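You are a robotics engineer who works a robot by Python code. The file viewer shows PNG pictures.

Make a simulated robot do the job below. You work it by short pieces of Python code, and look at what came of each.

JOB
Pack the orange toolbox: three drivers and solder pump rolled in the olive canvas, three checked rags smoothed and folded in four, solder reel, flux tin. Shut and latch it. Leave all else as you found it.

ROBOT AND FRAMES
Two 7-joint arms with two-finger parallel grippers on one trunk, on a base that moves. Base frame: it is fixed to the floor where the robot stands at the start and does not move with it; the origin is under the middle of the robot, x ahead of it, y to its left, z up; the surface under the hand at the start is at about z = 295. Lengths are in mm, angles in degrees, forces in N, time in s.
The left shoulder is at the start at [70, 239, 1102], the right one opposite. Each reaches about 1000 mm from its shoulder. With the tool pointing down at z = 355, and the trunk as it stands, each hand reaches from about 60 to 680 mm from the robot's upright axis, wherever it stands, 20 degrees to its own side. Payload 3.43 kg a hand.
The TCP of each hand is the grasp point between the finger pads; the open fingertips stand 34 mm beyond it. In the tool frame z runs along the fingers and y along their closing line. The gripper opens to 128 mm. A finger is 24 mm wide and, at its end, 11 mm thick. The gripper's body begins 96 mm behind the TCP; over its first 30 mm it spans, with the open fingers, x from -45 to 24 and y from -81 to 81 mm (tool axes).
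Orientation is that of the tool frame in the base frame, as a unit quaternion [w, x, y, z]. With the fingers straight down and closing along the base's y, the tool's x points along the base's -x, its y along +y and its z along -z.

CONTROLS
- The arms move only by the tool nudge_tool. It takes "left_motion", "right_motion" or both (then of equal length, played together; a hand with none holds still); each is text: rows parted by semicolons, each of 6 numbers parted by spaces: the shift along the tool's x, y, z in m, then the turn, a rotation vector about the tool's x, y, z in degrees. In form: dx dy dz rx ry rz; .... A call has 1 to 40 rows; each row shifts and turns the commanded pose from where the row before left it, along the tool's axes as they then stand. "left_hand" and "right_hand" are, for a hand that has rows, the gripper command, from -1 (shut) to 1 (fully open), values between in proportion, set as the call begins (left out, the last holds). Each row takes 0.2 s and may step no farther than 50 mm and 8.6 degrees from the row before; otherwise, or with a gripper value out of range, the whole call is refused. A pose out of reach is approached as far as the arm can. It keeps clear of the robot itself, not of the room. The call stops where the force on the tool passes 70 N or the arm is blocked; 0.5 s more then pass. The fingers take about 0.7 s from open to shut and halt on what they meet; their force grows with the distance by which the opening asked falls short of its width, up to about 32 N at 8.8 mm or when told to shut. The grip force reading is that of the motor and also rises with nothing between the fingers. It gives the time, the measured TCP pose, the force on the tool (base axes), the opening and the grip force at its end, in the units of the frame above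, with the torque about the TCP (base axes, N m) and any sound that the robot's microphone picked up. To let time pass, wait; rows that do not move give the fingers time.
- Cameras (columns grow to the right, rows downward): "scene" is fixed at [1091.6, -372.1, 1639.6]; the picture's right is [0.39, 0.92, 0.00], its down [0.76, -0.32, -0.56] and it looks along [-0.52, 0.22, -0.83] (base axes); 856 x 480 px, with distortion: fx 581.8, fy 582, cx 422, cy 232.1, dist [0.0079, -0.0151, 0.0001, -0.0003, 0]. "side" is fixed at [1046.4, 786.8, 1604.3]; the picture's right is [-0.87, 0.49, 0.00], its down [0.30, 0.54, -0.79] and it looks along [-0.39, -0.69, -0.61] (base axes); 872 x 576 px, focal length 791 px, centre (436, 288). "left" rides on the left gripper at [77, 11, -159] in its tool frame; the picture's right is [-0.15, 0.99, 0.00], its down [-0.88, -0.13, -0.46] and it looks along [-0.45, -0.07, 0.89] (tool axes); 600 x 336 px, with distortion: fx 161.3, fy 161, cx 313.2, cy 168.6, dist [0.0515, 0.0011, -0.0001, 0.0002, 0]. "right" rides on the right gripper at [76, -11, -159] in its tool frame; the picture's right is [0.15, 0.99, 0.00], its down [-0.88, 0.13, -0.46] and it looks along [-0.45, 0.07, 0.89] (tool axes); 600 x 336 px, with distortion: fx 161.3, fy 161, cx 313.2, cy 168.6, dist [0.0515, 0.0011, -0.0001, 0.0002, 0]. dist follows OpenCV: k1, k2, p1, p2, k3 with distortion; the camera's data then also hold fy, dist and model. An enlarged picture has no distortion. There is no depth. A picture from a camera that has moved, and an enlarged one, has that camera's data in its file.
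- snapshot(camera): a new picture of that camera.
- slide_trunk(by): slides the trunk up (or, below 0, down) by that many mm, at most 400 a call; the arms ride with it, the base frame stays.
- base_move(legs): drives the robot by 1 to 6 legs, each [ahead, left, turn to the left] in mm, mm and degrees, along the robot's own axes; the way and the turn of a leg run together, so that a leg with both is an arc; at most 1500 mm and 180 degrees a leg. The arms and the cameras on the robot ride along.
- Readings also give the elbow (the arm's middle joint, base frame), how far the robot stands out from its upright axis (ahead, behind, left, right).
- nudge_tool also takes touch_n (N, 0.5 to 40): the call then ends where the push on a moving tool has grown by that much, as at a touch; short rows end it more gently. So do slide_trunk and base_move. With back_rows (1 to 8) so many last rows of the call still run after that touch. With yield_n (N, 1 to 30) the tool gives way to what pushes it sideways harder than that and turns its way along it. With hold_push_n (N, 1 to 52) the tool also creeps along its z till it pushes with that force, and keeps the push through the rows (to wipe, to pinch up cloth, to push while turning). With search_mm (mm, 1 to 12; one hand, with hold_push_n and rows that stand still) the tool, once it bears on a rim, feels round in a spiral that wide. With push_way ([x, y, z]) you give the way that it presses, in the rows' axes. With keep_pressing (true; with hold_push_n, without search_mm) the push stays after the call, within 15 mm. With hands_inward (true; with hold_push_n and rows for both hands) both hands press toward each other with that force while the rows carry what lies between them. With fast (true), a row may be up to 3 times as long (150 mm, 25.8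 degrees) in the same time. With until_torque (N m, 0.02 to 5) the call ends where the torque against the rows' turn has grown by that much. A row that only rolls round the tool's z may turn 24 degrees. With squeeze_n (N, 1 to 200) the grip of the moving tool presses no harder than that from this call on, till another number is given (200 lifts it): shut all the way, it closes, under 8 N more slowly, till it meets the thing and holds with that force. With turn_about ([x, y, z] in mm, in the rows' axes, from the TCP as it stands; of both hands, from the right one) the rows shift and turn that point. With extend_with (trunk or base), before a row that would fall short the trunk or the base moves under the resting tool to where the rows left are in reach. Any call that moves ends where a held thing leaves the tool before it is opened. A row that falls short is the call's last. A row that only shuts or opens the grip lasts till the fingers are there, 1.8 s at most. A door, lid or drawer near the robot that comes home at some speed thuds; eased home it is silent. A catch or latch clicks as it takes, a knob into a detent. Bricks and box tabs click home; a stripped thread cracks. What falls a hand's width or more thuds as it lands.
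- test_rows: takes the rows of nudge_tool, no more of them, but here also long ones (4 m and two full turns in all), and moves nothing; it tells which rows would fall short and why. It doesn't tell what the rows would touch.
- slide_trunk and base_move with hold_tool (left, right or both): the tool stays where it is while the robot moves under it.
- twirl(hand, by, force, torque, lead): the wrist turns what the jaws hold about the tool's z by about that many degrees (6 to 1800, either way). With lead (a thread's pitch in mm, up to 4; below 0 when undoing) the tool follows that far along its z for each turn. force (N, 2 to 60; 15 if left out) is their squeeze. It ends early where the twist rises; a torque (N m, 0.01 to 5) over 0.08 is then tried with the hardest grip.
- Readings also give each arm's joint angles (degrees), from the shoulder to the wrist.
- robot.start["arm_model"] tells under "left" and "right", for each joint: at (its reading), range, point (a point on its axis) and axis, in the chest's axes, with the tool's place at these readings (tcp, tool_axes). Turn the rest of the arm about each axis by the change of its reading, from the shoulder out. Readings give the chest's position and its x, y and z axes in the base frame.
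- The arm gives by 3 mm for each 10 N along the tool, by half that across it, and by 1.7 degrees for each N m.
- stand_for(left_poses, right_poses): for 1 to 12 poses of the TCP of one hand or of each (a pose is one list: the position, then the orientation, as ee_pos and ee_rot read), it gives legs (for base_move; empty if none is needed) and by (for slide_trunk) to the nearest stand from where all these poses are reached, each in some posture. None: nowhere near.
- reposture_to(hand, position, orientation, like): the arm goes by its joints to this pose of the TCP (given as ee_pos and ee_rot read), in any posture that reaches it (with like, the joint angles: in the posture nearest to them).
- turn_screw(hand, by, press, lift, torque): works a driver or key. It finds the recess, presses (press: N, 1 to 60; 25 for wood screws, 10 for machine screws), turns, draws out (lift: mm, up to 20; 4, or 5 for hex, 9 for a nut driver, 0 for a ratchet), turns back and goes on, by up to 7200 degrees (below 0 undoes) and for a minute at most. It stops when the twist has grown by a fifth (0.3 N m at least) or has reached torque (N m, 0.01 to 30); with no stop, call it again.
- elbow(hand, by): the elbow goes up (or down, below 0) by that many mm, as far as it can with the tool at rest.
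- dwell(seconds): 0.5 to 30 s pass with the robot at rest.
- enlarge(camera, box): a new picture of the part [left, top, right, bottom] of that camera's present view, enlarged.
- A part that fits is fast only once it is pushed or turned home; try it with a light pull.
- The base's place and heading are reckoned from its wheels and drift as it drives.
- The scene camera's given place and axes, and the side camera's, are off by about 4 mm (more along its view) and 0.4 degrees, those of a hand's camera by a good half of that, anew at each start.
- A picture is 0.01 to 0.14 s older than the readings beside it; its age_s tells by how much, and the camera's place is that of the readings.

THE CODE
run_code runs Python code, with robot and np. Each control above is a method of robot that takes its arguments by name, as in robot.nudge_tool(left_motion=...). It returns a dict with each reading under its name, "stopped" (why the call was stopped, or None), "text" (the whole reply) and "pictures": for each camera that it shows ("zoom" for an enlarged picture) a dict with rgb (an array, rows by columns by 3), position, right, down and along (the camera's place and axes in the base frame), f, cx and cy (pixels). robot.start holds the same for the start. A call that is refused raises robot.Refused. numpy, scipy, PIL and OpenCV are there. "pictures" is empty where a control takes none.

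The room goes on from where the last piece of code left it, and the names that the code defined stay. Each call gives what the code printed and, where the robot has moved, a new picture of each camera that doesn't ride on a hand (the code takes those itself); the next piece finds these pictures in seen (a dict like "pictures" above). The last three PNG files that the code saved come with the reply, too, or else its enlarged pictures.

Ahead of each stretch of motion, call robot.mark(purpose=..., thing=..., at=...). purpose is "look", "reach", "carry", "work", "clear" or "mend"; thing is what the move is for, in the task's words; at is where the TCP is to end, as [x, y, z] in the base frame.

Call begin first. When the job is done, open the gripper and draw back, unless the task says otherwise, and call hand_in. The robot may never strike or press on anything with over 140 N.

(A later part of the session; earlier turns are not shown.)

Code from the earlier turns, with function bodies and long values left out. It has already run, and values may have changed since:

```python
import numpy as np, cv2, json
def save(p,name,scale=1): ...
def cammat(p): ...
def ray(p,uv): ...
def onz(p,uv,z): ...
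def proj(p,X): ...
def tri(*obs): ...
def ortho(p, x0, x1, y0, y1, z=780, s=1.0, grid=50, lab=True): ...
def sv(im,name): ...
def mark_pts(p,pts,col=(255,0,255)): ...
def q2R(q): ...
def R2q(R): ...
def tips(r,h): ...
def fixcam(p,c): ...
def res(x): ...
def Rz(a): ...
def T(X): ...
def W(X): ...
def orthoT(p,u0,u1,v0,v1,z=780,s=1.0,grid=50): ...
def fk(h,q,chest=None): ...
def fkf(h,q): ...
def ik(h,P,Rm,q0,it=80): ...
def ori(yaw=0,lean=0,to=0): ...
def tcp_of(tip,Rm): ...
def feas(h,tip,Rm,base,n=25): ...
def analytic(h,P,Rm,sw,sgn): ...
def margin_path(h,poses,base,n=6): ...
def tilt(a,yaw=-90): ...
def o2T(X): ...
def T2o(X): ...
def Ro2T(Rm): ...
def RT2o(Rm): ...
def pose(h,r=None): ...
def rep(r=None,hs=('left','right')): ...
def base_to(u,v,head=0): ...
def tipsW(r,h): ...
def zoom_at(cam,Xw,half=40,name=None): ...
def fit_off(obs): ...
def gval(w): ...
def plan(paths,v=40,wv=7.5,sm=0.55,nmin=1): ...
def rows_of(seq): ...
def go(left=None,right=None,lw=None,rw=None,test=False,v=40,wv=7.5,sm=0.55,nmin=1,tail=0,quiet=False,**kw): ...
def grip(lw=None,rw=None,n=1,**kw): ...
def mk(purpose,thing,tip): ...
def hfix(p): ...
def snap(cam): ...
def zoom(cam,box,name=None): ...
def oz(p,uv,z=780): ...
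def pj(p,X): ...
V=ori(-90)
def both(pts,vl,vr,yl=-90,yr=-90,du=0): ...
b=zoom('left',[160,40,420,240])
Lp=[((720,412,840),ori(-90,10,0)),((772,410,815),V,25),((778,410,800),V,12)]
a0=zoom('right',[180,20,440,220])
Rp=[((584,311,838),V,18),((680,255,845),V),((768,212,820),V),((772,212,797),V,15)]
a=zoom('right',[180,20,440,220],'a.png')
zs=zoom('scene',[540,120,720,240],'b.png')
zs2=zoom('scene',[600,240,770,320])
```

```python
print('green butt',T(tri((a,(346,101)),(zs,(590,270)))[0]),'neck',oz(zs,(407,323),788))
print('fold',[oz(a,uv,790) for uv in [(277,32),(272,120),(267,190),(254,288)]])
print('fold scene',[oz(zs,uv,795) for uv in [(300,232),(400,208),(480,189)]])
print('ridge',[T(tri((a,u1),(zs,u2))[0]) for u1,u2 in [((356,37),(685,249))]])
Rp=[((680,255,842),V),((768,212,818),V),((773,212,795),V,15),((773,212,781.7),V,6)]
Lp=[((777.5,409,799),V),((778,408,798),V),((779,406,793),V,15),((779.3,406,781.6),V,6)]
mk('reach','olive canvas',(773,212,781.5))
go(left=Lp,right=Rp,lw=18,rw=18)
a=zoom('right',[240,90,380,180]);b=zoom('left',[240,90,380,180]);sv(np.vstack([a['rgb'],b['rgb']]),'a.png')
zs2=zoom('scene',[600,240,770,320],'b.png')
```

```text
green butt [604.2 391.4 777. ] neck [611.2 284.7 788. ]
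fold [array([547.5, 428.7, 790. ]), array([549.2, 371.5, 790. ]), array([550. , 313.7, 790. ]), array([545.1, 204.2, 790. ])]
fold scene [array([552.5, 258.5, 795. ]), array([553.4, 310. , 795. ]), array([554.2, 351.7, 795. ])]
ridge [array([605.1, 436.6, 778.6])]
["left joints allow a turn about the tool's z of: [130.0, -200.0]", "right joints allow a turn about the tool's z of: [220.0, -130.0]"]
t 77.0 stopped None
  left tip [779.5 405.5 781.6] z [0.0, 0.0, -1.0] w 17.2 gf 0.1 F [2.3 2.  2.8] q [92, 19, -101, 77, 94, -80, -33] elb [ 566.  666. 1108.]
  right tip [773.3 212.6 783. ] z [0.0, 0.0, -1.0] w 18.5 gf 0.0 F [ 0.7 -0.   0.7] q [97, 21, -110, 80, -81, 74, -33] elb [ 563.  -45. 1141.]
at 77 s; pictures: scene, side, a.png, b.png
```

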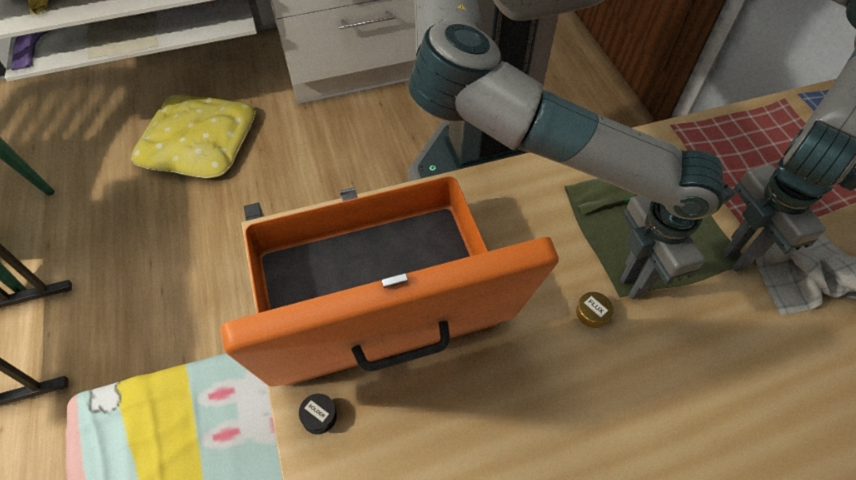

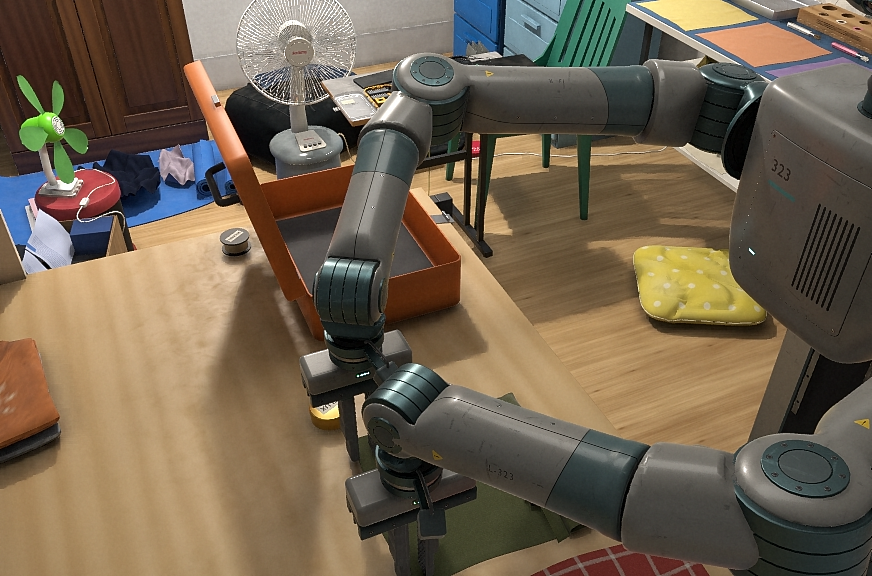

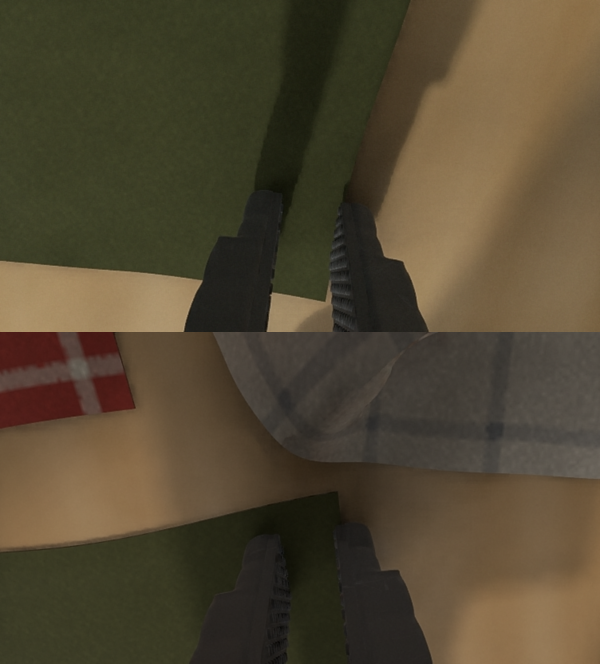

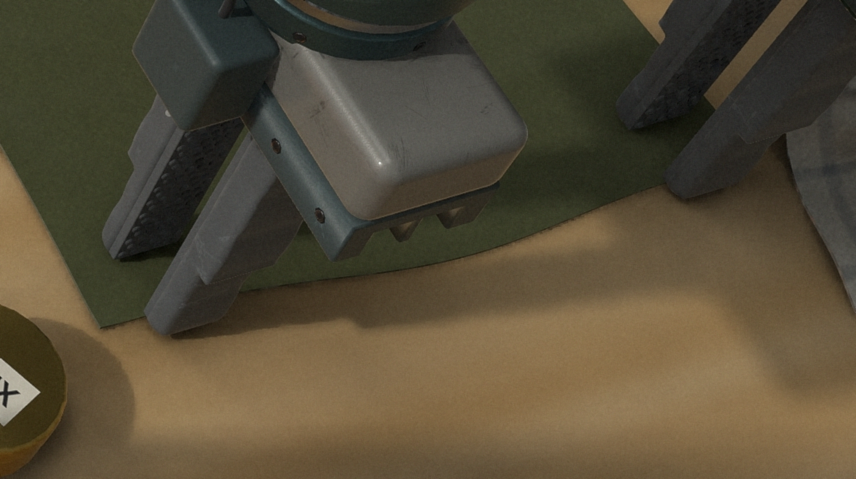

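```python
mk('work','olive canvas',(772,212,781.5))
go(left=[((778,405.5,781.6),V)],right=[((771.5,212.5,781.6),V)],v=4,sm=0,quiet=True)
r=grip(lw=18,rw=18,n=2,hold_push_n=5)
r=grip(lw=0,rw=0,n=2,hold_push_n=5)
a=zoom('right',[240,90,380,180]);b=zoom('left',[240,90,380,180]);sv(np.vstack([a['rgb'],b['rgb']]),'a.png')
zs2=zoom('scene',[600,240,770,320],'b.png')
```

```text
["left joints allow a turn about the tool's z of: [130.0, -200.0]", "right joints allow a turn about the tool's z of: [220.0, -140.0]"]
["left joints allow a turn about the tool's z of: [130.0, -200.0]", "right joints allow a turn about the tool's z of: [220.0, -140.0]"]
t 78.5 stopped None
  left tip [778.3 405.2 781.4] z [0.0, 0.0, -1.0] w 17.2 gf 0.1 F [2.2 2.2 5.8] q [92, 19, -101, 77, 93, -80, -32] elb [ 566.  667. 1108.]
  right tip [772.2 212.6 781.4] z [0.01, 0.0, -1.0] w 17.4 gf 0.0 F [0.2 0.2 4.1] q [97, 21, -110, 80, -81, 74, -32] elb [ 563.  -45. 1140.]
["left joints allow a turn about the tool's z of: [130.0, -200.0]", "right joints allow a turn about the tool's z of: [220.0, -140.0]"]
t 83.9 stopped None
  left tip [778.  405.3 781.5] z [0.0, 0.0, -1.0] w 0.0 gf 1.3 F [2.1 1.9 6.1] q [92, 19, -100, 77, 93, -81, -32] elb [ 566.  668. 1107.]
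  right tip [772.  213.  781.5] z [0.01, 0.0, -1.0] w 1.7 gf 19.9 F [1.4 1.  4.1] q [97, 21, -110, 80, -81, 74, -32] elb [ 563.  -45. 1140.]
at 84 s; pictures: scene, side, a.png, b.png
```

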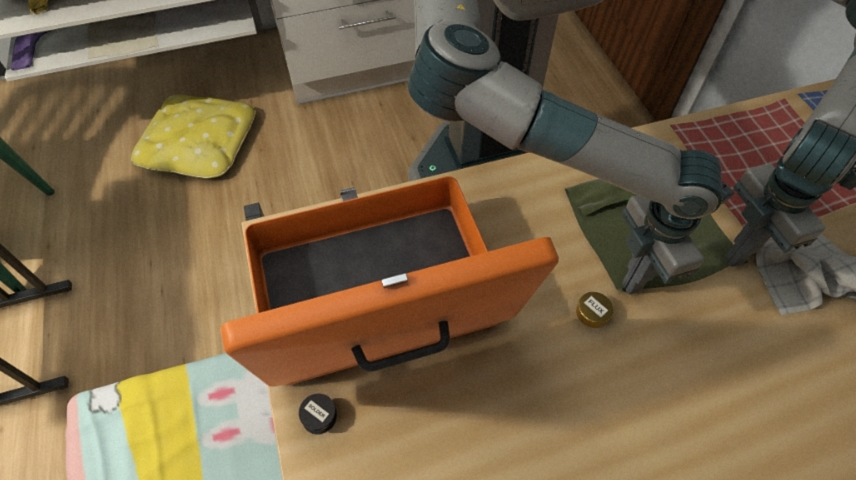

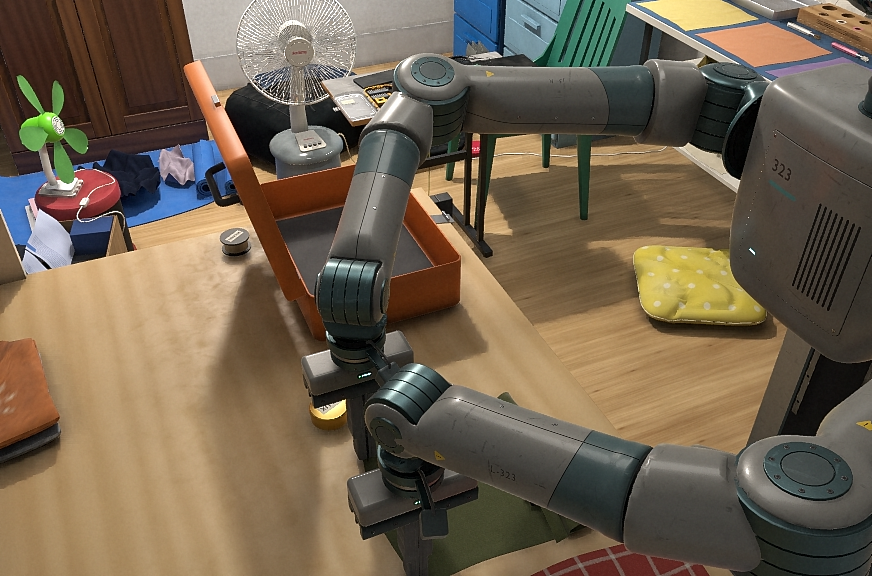

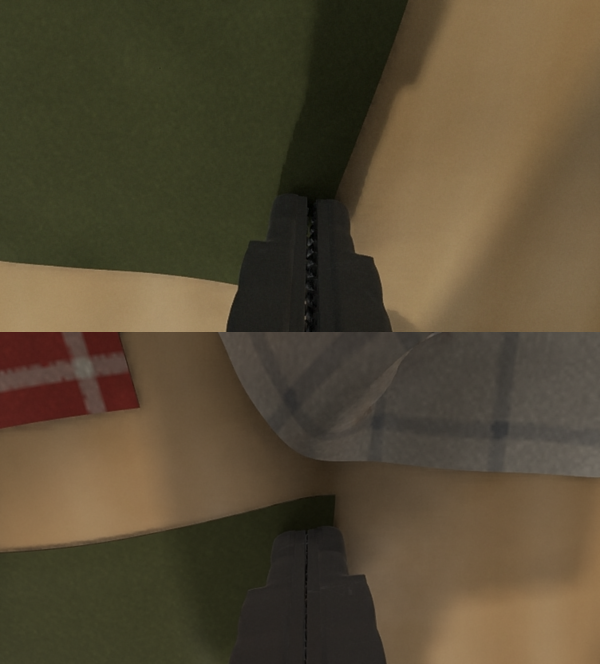

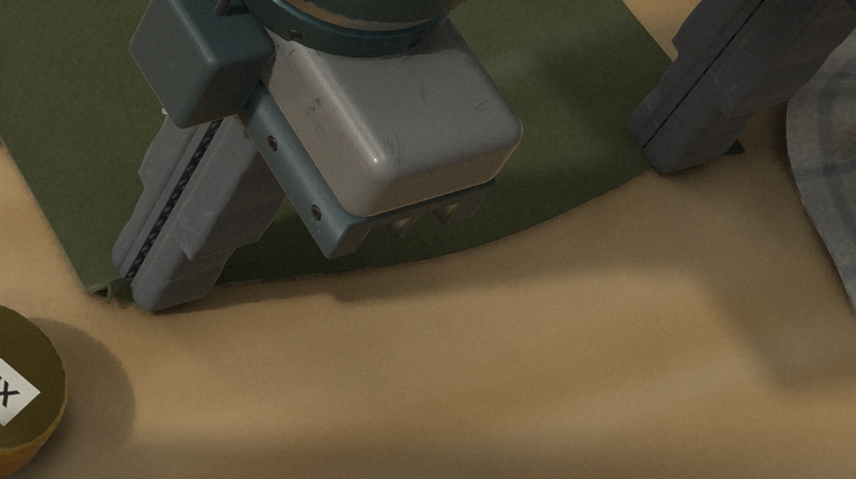

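```python
mk('mend','olive canvas',(769,405.5,781.5))
go(left=[((776,405.5,786),V)],v=5,sm=0,quiet=True)
go(left=[((769.5,405.5,786),V),((769.5,405.5,781.6),V)],v=5,sm=0.2,lw=28,quiet=True)
r=grip(lw=28,n=2,hold_push_n=6)
r=grip(lw=0,n=2,hold_push_n=6)
b=zoom('left',[240,90,380,180],'a.png')
zs2=zoom('scene',[600,240,770,320],'b.png')
```

```text
["left joints allow a turn about the tool's z of: [130.0, -200.0]"]
["left joints allow a turn about the tool's z of: [140.0, -200.0]"]
["left joints allow a turn about the tool's z of: [140.0, -200.0]"]
t 86.1 stopped None
  left tip [769.5 404.5 781.5] z [0.0, 0.0, -1.0] w 27.9 gf 0.1 F [2.  1.7 4.1] q [92, 20, -100, 79, 93, -81, -31] elb [ 565.  672. 1107.]
["left joints allow a turn about the tool's z of: [140.0, -200.0]"]
t 87.3 stopped None
  left tip [769.2 404.6 781.5] z [-0.01, -0.01, -1.0] w 2.1 gf 19.9 F [1.8 1.7 5.3] q [91, 20, -100, 79, 93, -81, -31] elb [ 565.  673. 1105.]
at 87 s; pictures: scene, side, a.png, b.png
```

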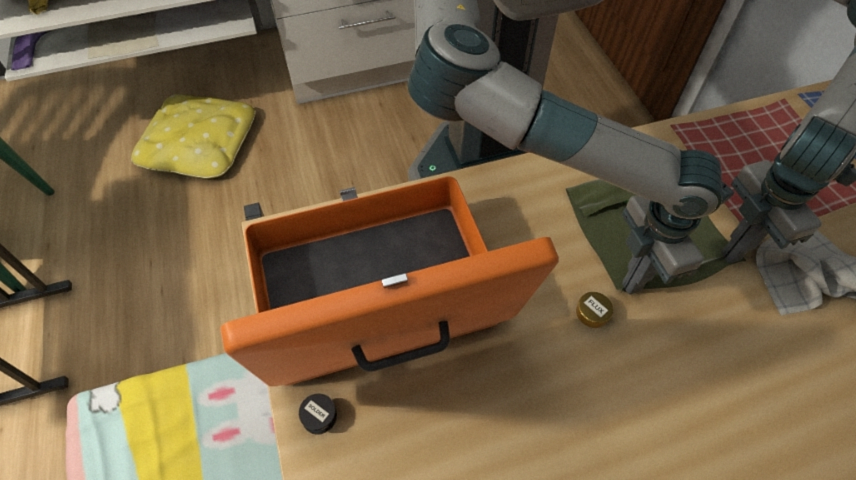

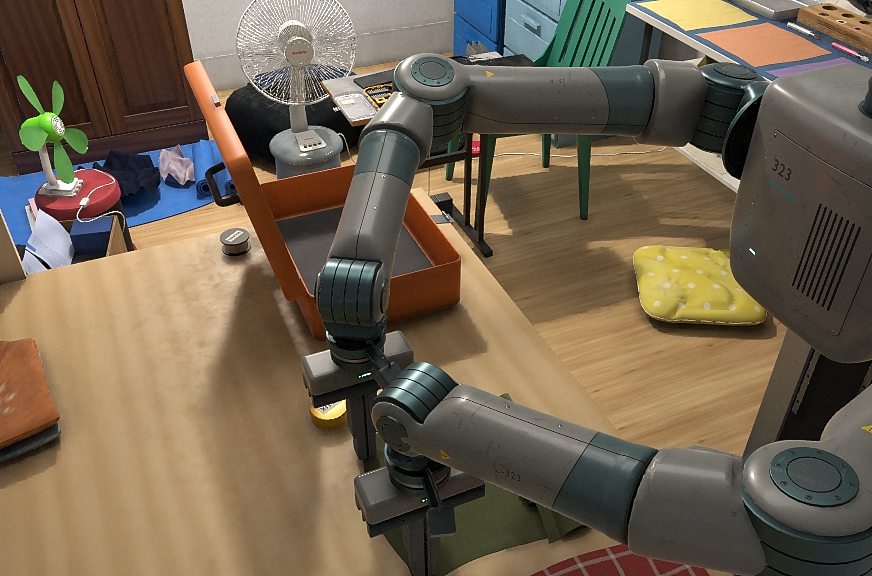

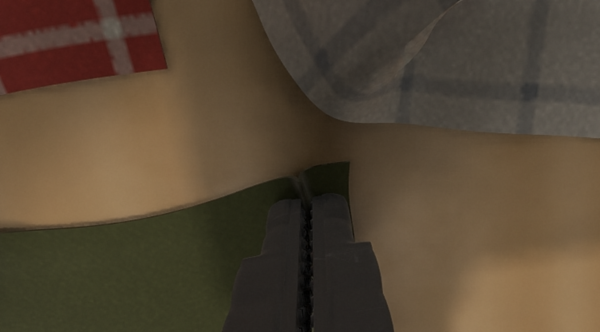

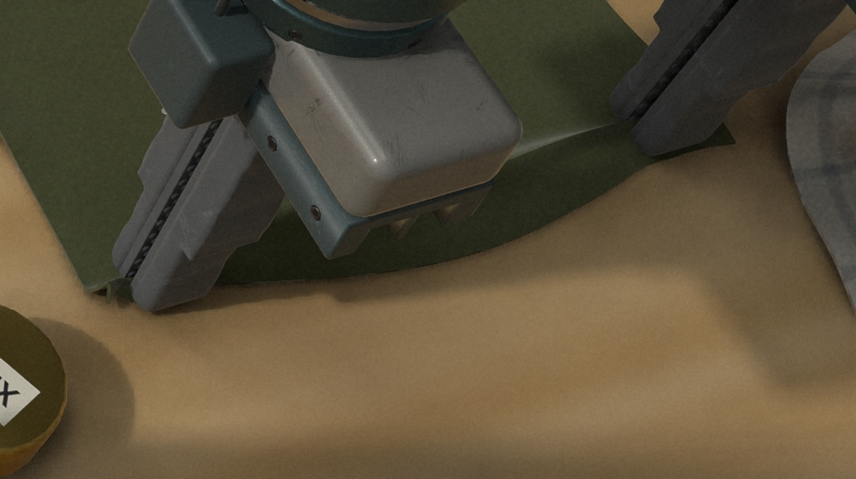

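```python
Lp,Rp=both([(752,840,0,20),(700,900,0,22),(620,922,0,22),(552,900,0,22),(508,850,0,18),(494,805,0,12)],407,214,du=3)
Lp[-1]=((499,411,805),V,12);Rp[-1]=((492,218,805),V,12);Lp[-2]=((512,410,850),V,18);Rp[-2]=((508,217,850),V,18)
go(left=Lp,right=Rp,test=True)
```

```text
24 rows: every row is in reach
at 87 s; pictures: scene, side
```

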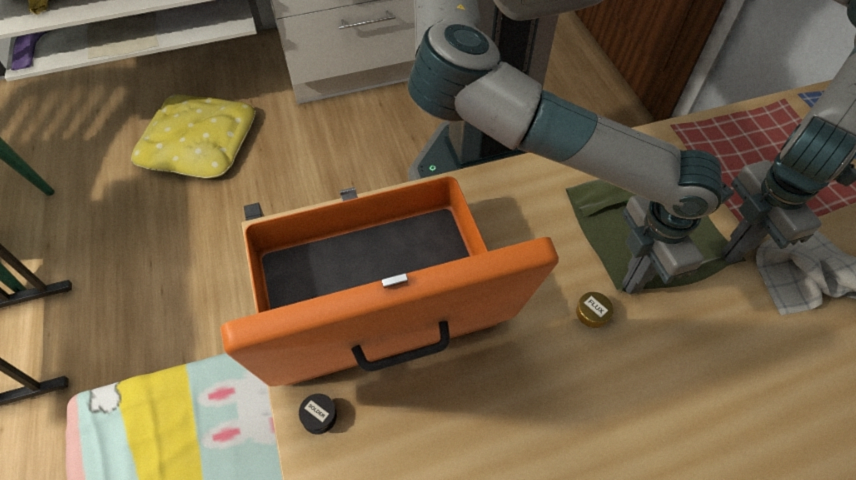

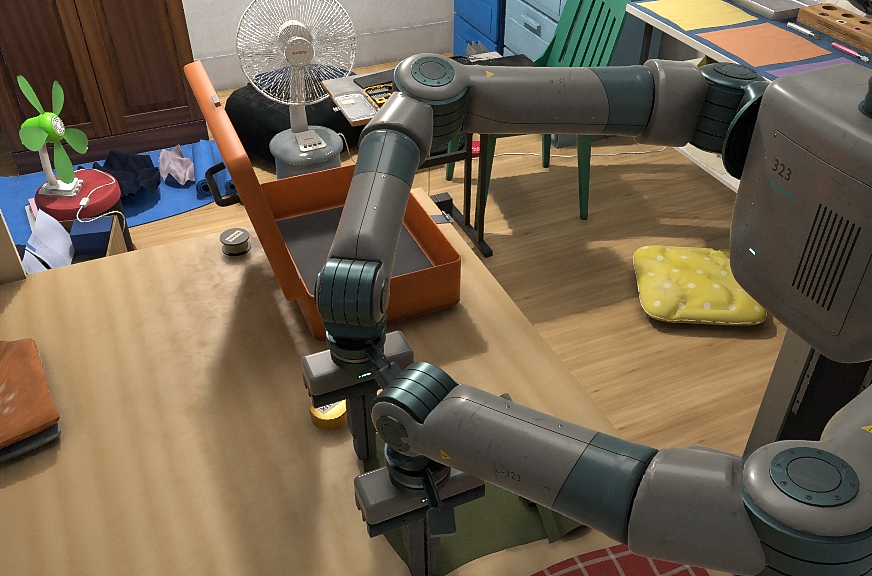

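```python
mk('work','olive canvas',(492,218,805))
go(left=Lp,right=Rp)
a=zoom('right',[180,20,440,220]);b=zoom('left',[180,40,440,240]);sv(np.vstack([a['rgb'],b['rgb']]),'a.png')
zs=zoom('scene',[530,110,710,230],'b.png');zd=zoom('side',[440,360,660,540],'c.png')
```

```text
["left joints allow a turn about the tool's z of: [180.0, -160.0]", "right joints allow a turn about the tool's z of: [150.0, -180.0]"]
t 92.5 stopped None
  left tip [499.  410.  802.9] z [-0.0, 0.0, -1.0] w 2.1 gf 20.1 F [2.4 1.3 1.3] q [96, 29, -101, 133, 87, -81, 13] elb [ 538.  740. 1132.]
  right tip [491.7 216.7 803.5] z [-0.01, -0.01, -1.0] w 1.7 gf 19.6 F [0.5 0.9 0.5] q [104, 28, -111, 135, -91, 71, 14] elb [ 537.  -97. 1186.]
at 93 s; pictures: scene, side, a.png, b.png, c.png
```

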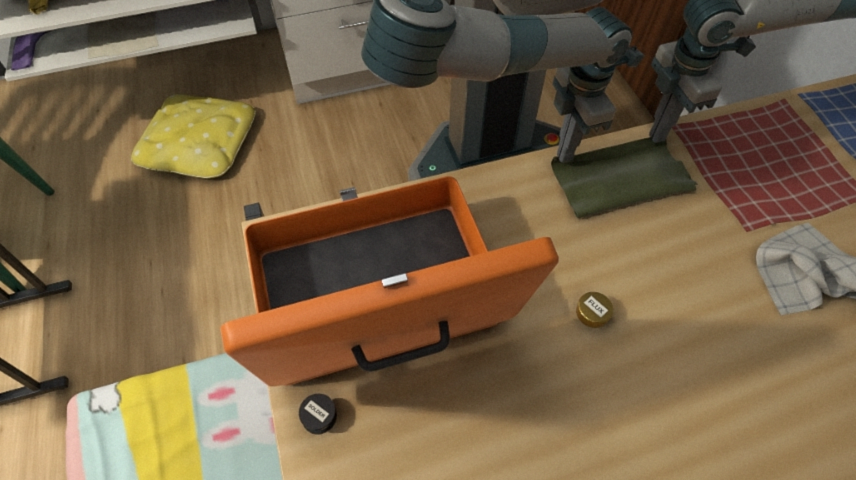

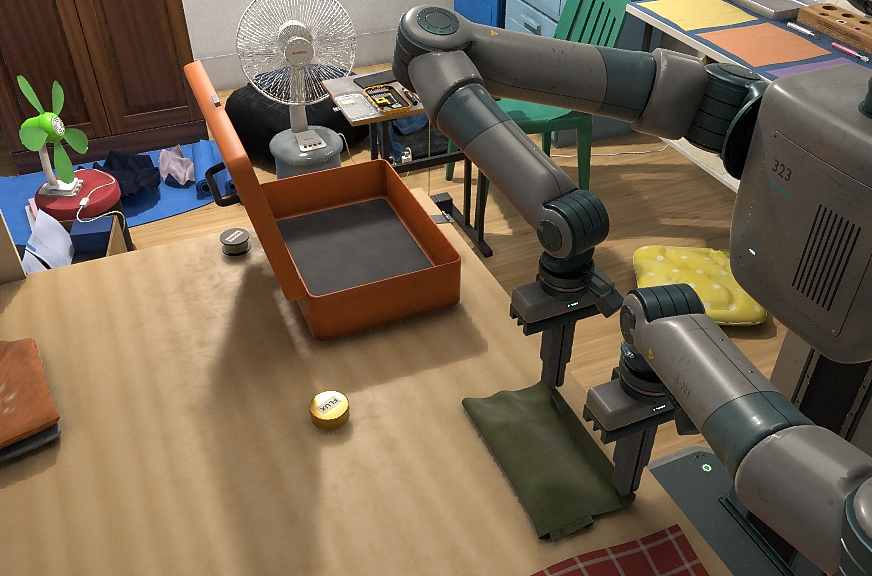

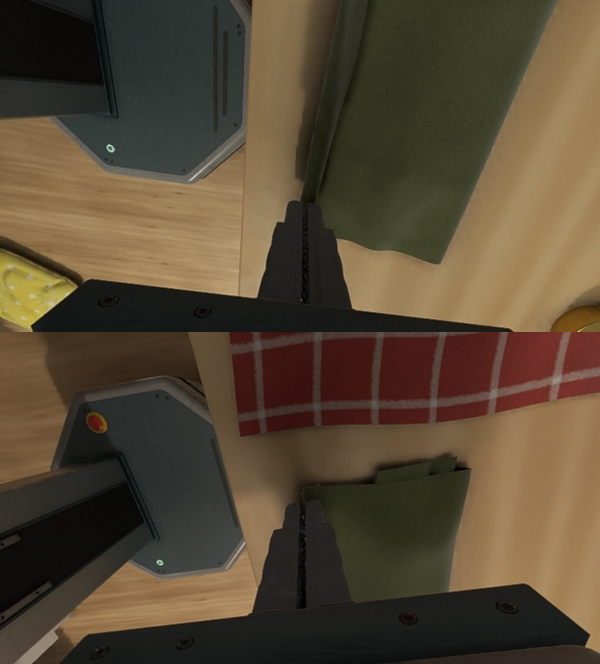

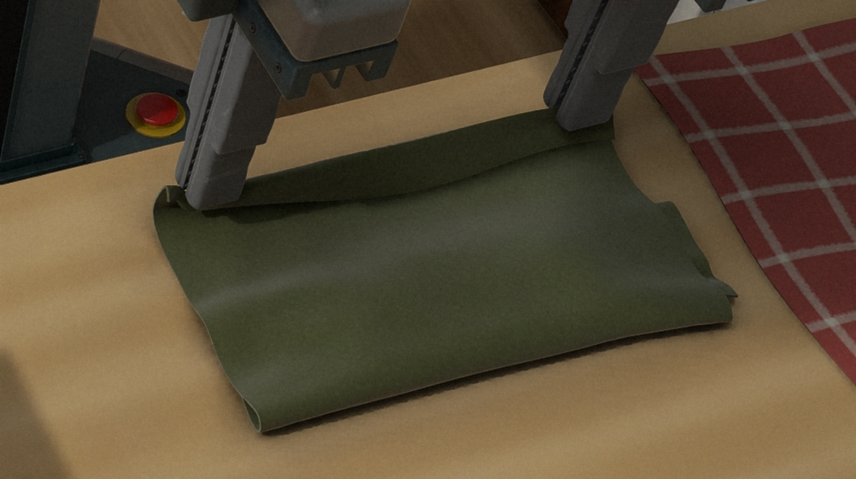

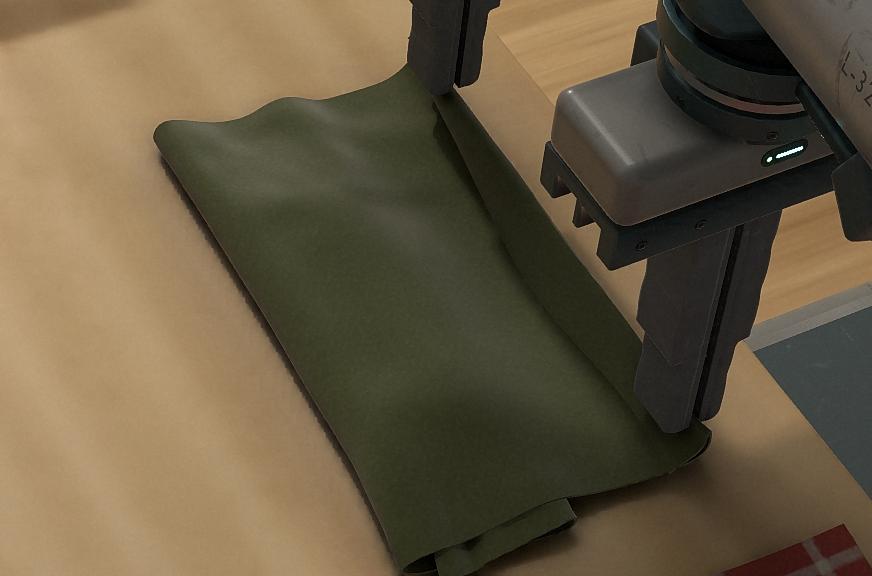

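```python
print('far fold',[oz(zs,uv,788) for uv in [(258,425),(480,372),(731,322)]],[oz(a,uv,788) for uv in [(440,263),(500,125),(555,5)]],oz(b,(471,137),788))
print('inner fold',oz(b,(376,140),788),oz(zd,(578,517),788),oz(zs,(675,203),790),'inner edge',oz(b,(455,125),790))
print('left edge',oz(b,(340,152),790),oz(b,(305,154),805))
```

```text
far fold [array([617.2, 186.8, 788. ]), array([620.4, 296.5, 788. ]), array([629.2, 421.4, 788. ])] [array([617.6, 186.6, 788. ]), array([617.1, 300.1, 788. ]), array([618.4, 365.9, 788. ])] [626.9 425.1 788. ]
inner fold [556.7 433.  788. ] [554.1 431.4 788. ] [558.6 434.1 790. ] inner edge [613.2 436.1 790. ]
left edge [529.1 428.4 790. ] [503.3 434.7 805. ]
at 93 s; pictures: none, as the robot has not moved
```

```python
go(left=[((488,411,792),V)],right=[((481,217,792),V)],v=6,sm=0.3,quiet=True)
mk('clear','olive canvas',(478,217,830))
go(left=[((484,411,806),V,8),((484,420,835),V,20)],right=[((477,217,806),V,8),((480,217,835),V,20)],lw=30,rw=30,quiet=True)
zs=zoom('scene',[530,110,710,230],'b.png');zd=zoom('side',[440,360,660,540],'c.png')
a=zoom('right',[180,20,440,220]);b=zoom('left',[180,40,440,240]);sv(np.vstack([a['rgb'],b['rgb']]),'a.png');rep()
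```

```text
["left joints allow a turn about the tool's z of: [180.0, -160.0]", "right joints allow a turn about the tool's z of: [150.0, -190.0]"]
["left joints allow a turn about the tool's z of: [180.0, -160.0]", "right joints allow a turn about the tool's z of: [160.0, -180.0]"]
t 96.2 stopped None
  left tip [483.7 420.6 834.7] z [0.0, 0.0, -1.0] w 30.2 gf 0.1 F [2.1 2.4 0.9] q [98, 31, -99, 136, 92, -82, 14] elb [ 531.  751. 1153.]
  right tip [480.  216.7 835. ] z [0.01, -0.0, -1.0] w 29.6 gf 0.2 F [ 0.4 -0.8 -0.8] q [108, 29, -109, 137, -87, 72, 16] elb [ 529. -100. 1210.]
at 96 s; pictures: scene, side, b.png, c.png, a.png
```

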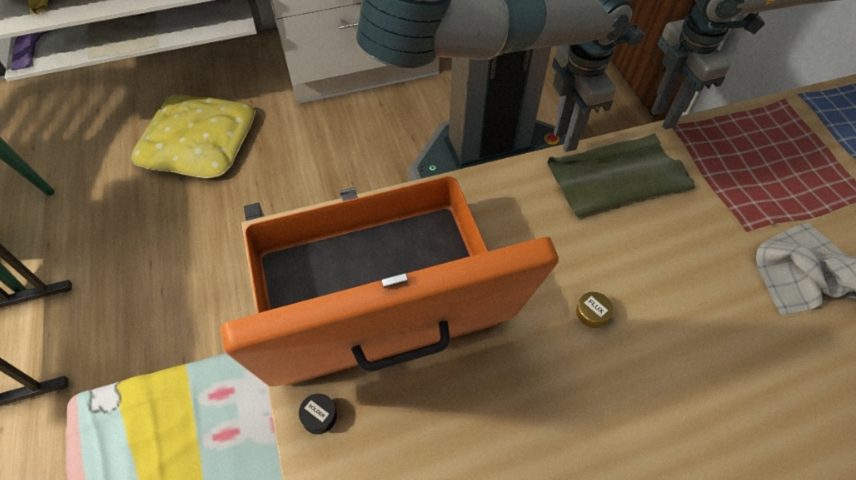

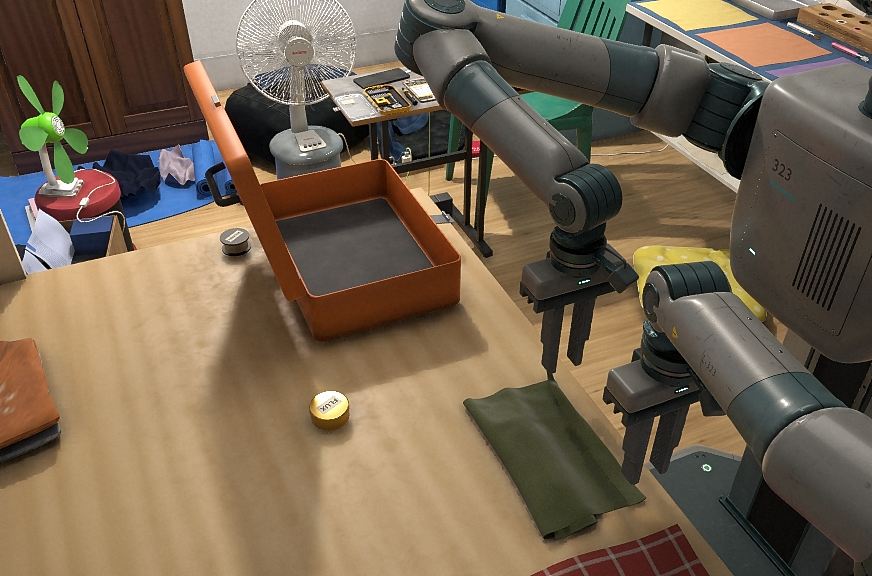

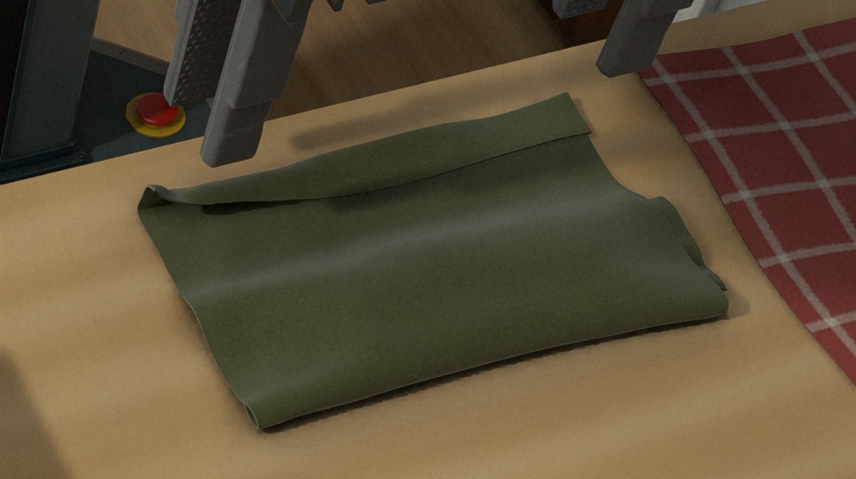

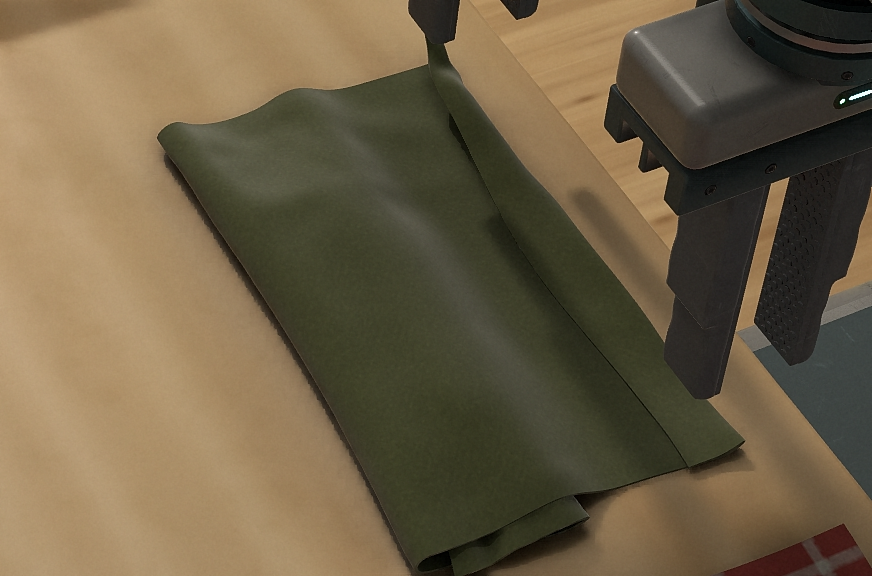

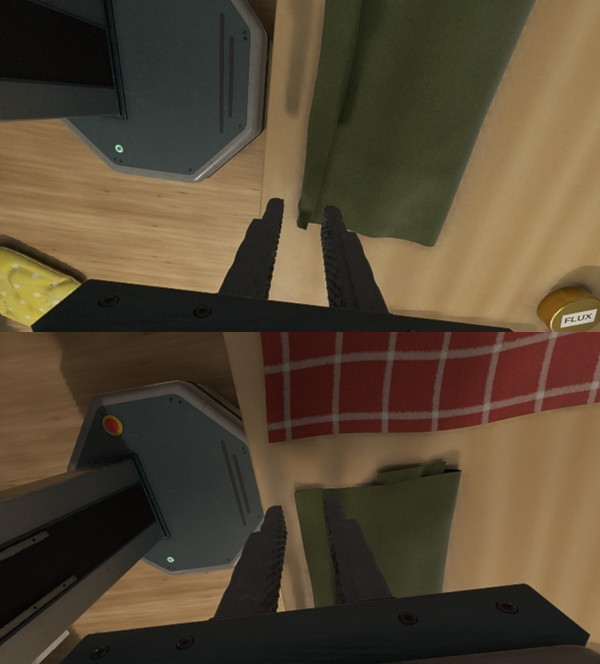

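```python
Rp=[((540,270,845),V),((582,312,820),V),((582,312,784),V,12)]
Lp=[((520,520,850),V),((560,640,860),V),((570,680,860),V)]
go(left=Lp,right=Rp,test=True)
mk('reach','olive canvas roll',(582,312,784))
go(left=Lp,right=Rp,rw=94)
a0=zoom('right',[180,20,440,220]);zs0=zoom('scene',[530,110,710,230])
r=grip(rw=0,n=4,squeeze_n=12)
a=zoom('right',[180,20,440,220]);sv(np.vstack([a0['rgb'],a['rgb']]),'a.png')
zs=zoom('scene',[530,110,710,230]);sv(np.vstack([zs0['rgb'],zs['rgb']]),'b.png');zd=zoom('side',[440,360,660,540],'c.png')
```

```text
11 rows: every row is in reach
["left joints allow a turn about the tool's z of: [130.0, -200.0]", "right joints allow a turn about the tool's z of: [170.0, -170.0]"]
t 99.8 stopped None
  left tip [570.8 679.5 859.4] z [-0.0, -0.0, -1.0] w 30.2 gf 0.1 F [2.8 2.1 1. ] q [102, 66, -100, 122, 95, -88, -35] elb [ 348.  937. 1139.]
  right tip [581.5 312.  784.3] z [0.0, 0.0, -1.0] w 93.9 gf 0.1 F [ 0.7 -0.3  0. ] q [100, 16, -110, 112, -87, 70, 4] elb [ 569.   -9. 1167.]
["right joints allow a turn about the tool's z of: [170.0, -170.0]", 'stopped in row 1 (right hand): the held thing left the tool; the commanded pose is now the measured one']
t 102.5 stopped stopped in row 1 (right hand): the held thing left the tool; the commanded pose is now the measured one
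  right tip [581.8 311.8 783.8] z [-0.0, 0.0, -1.0] w 56.3 gf 1.1 F [ 0.2  0.1 -0.3] q [100, 16, -110, 112, -87, 70, 4] elb [ 569.  -10. 1166.]
at 103 s; pictures: scene, side, a.png, b.png, c.png
```

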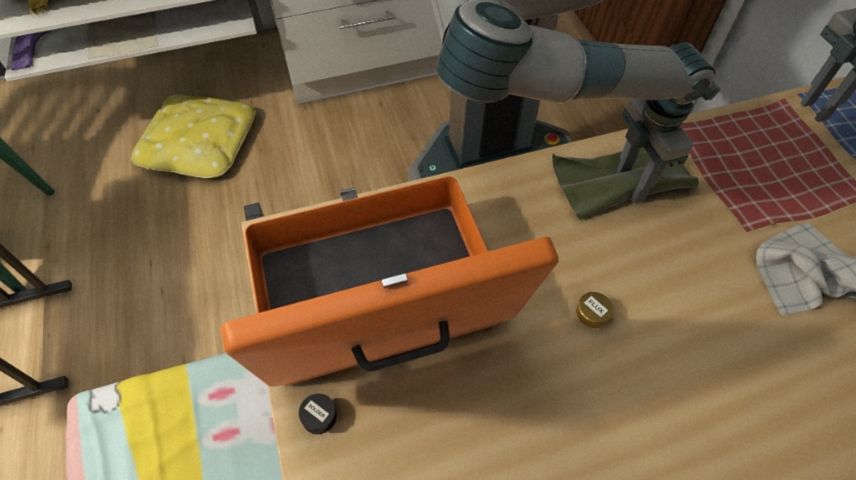

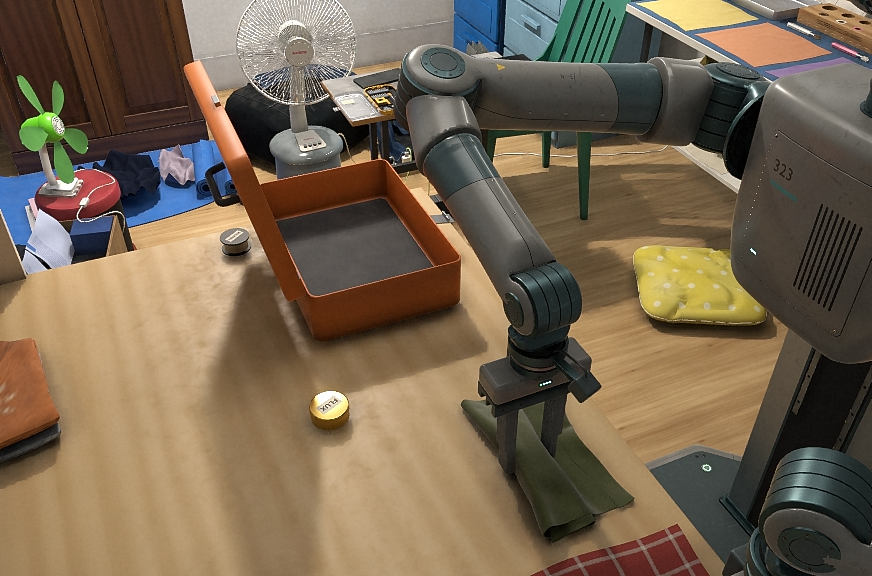

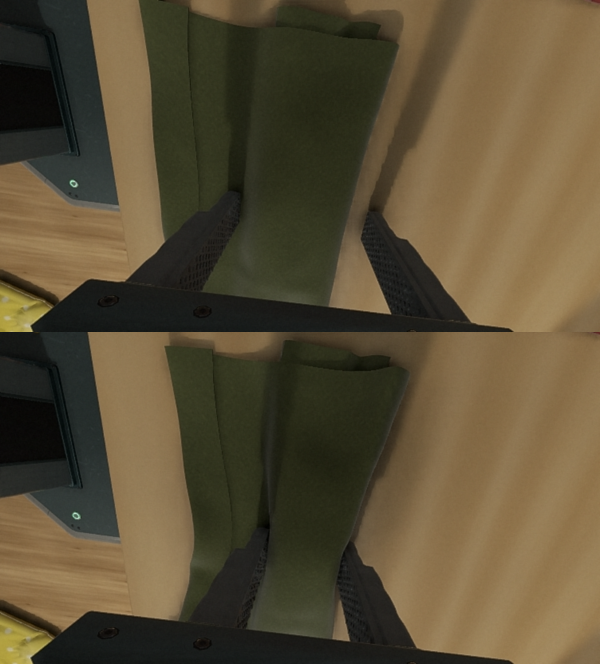

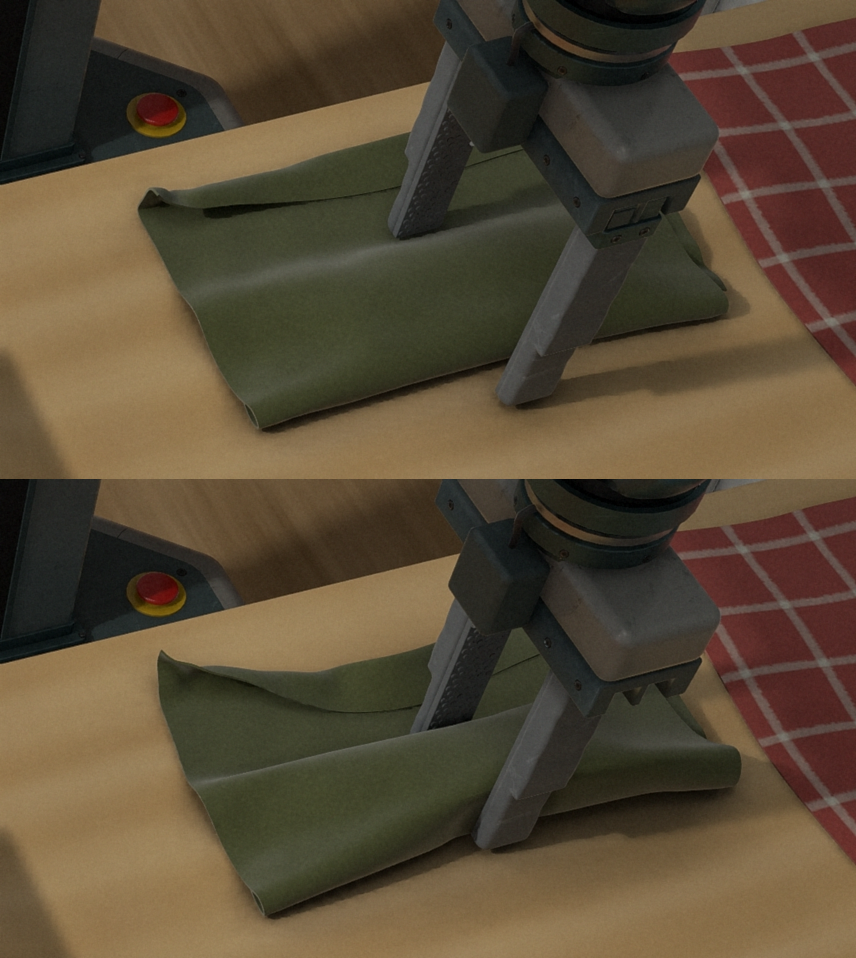

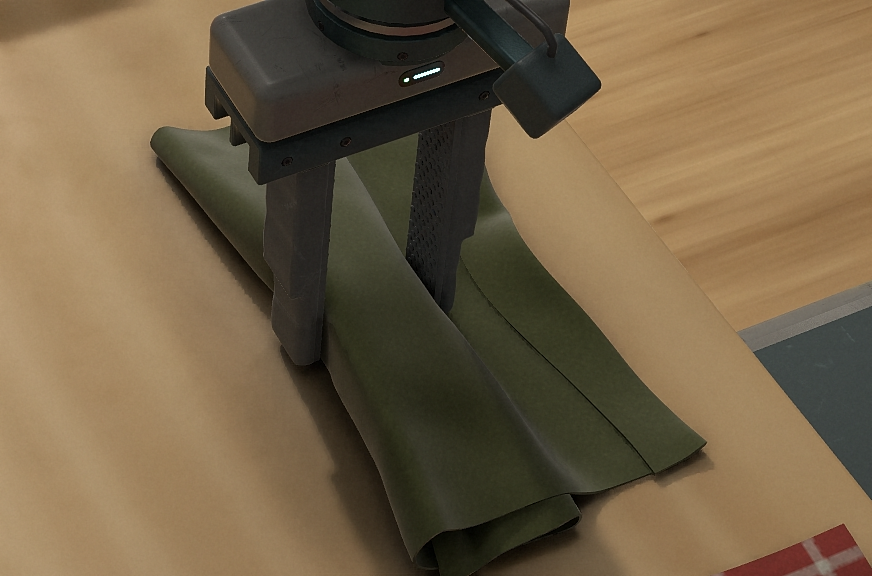

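```python
for k in range(3):
    r=grip(rw=0,n=2,squeeze_n=14)
    if not r['stopped']: break
a=zoom('right',[180,20,440,220],'a.png')
zs=zoom('scene',[530,110,710,230],'b.png');zd=zoom('side',[440,360,660,540],'c.png')
```

```text
["right joints allow a turn about the tool's z of: [170.0, -170.0]"]
t 104.2 stopped None
  right tip [582.  311.9 784.9] z [-0.01, 0.0, -1.0] w 35.3 gf 9.2 F [0.3 0.  2.3] q [100, 16, -110, 112, -87, 70, 4] elb [ 569.  -11. 1166.]
at 105 s; pictures: scene, side, a.png, b.png, c.png
```

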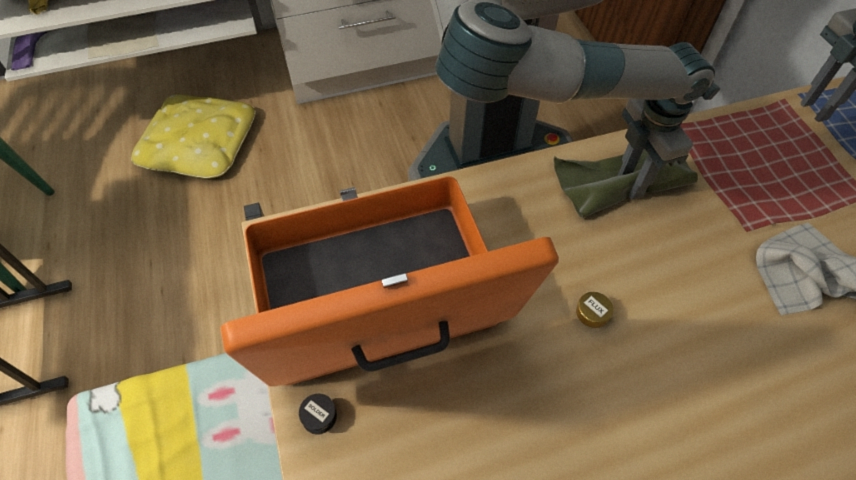

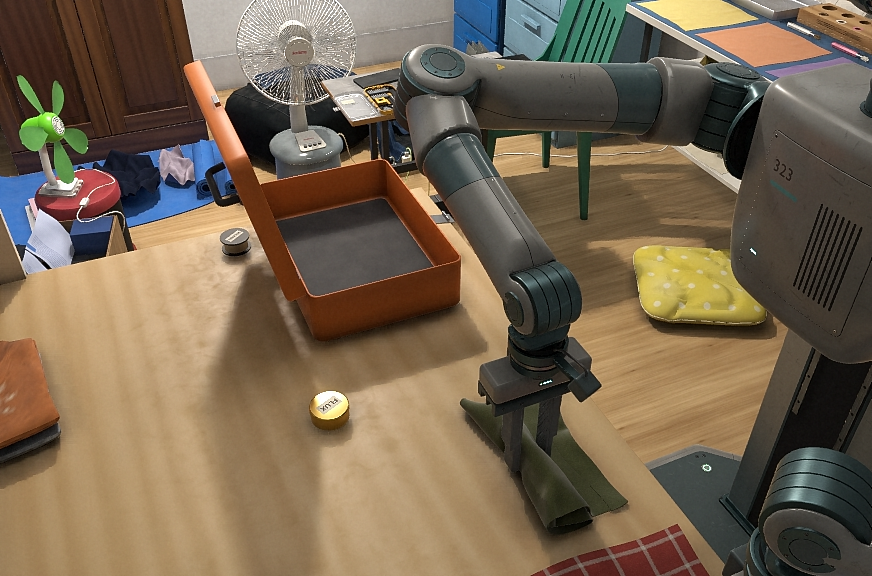

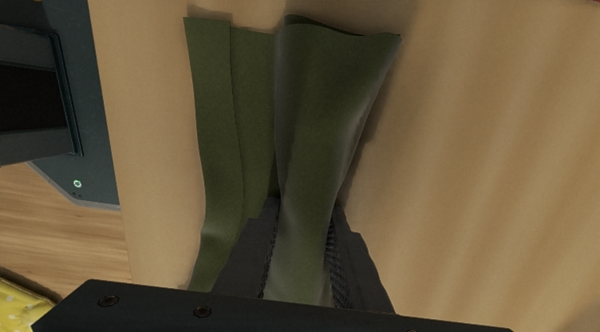

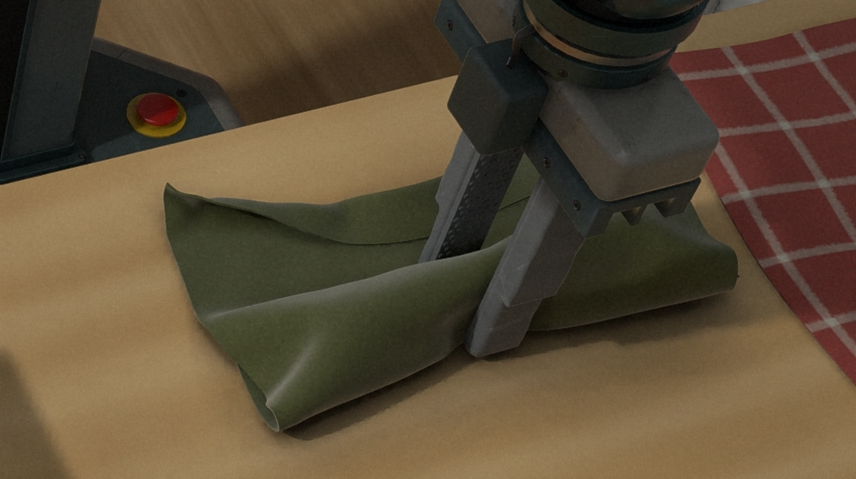

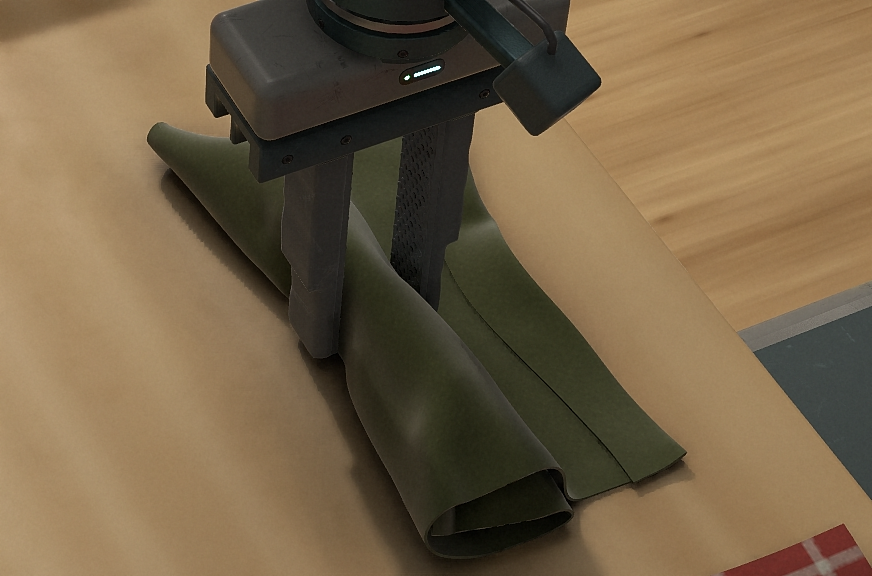

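```python
Rp=[((580,312,840),V,15),((600,285,930),V,25),((625,200,975),V,25)]
Rp2=[((670,-60,985),V,28),((680,-165,975),V,25)]
go(right=Rp+Rp2,test=True)
mk('carry','olive canvas roll',(572,-165,790))
go(right=Rp)
zs=zoom('scene',[480,80,720,240],'b.png');zd=zoom('side',[360,240,620,440],'c.png');a=zoom('right',[140,0,480,240],'a.png')
```

```text
27 rows: every row is in reach
["right joints allow a turn about the tool's z of: [200.0, -170.0]", 'stopped in row 7 (right hand): the held thing left the tool; the commanded pose is now the measured one']
t 106.5 stopped stopped in row 7 (right hand): the held thing left the tool; the commanded pose is now the measured one
  right tip [585.  303.4 865.2] z [0.0, 0.0, -1.0] w 11.5 gf 0.1 F [ 1.3  0.8 -0.3] q [106, 18, -104, 113, -79, 76, 1] elb [ 555.  -27. 1213.]
at 107 s; pictures: scene, side, b.png, c.png, a.png
```

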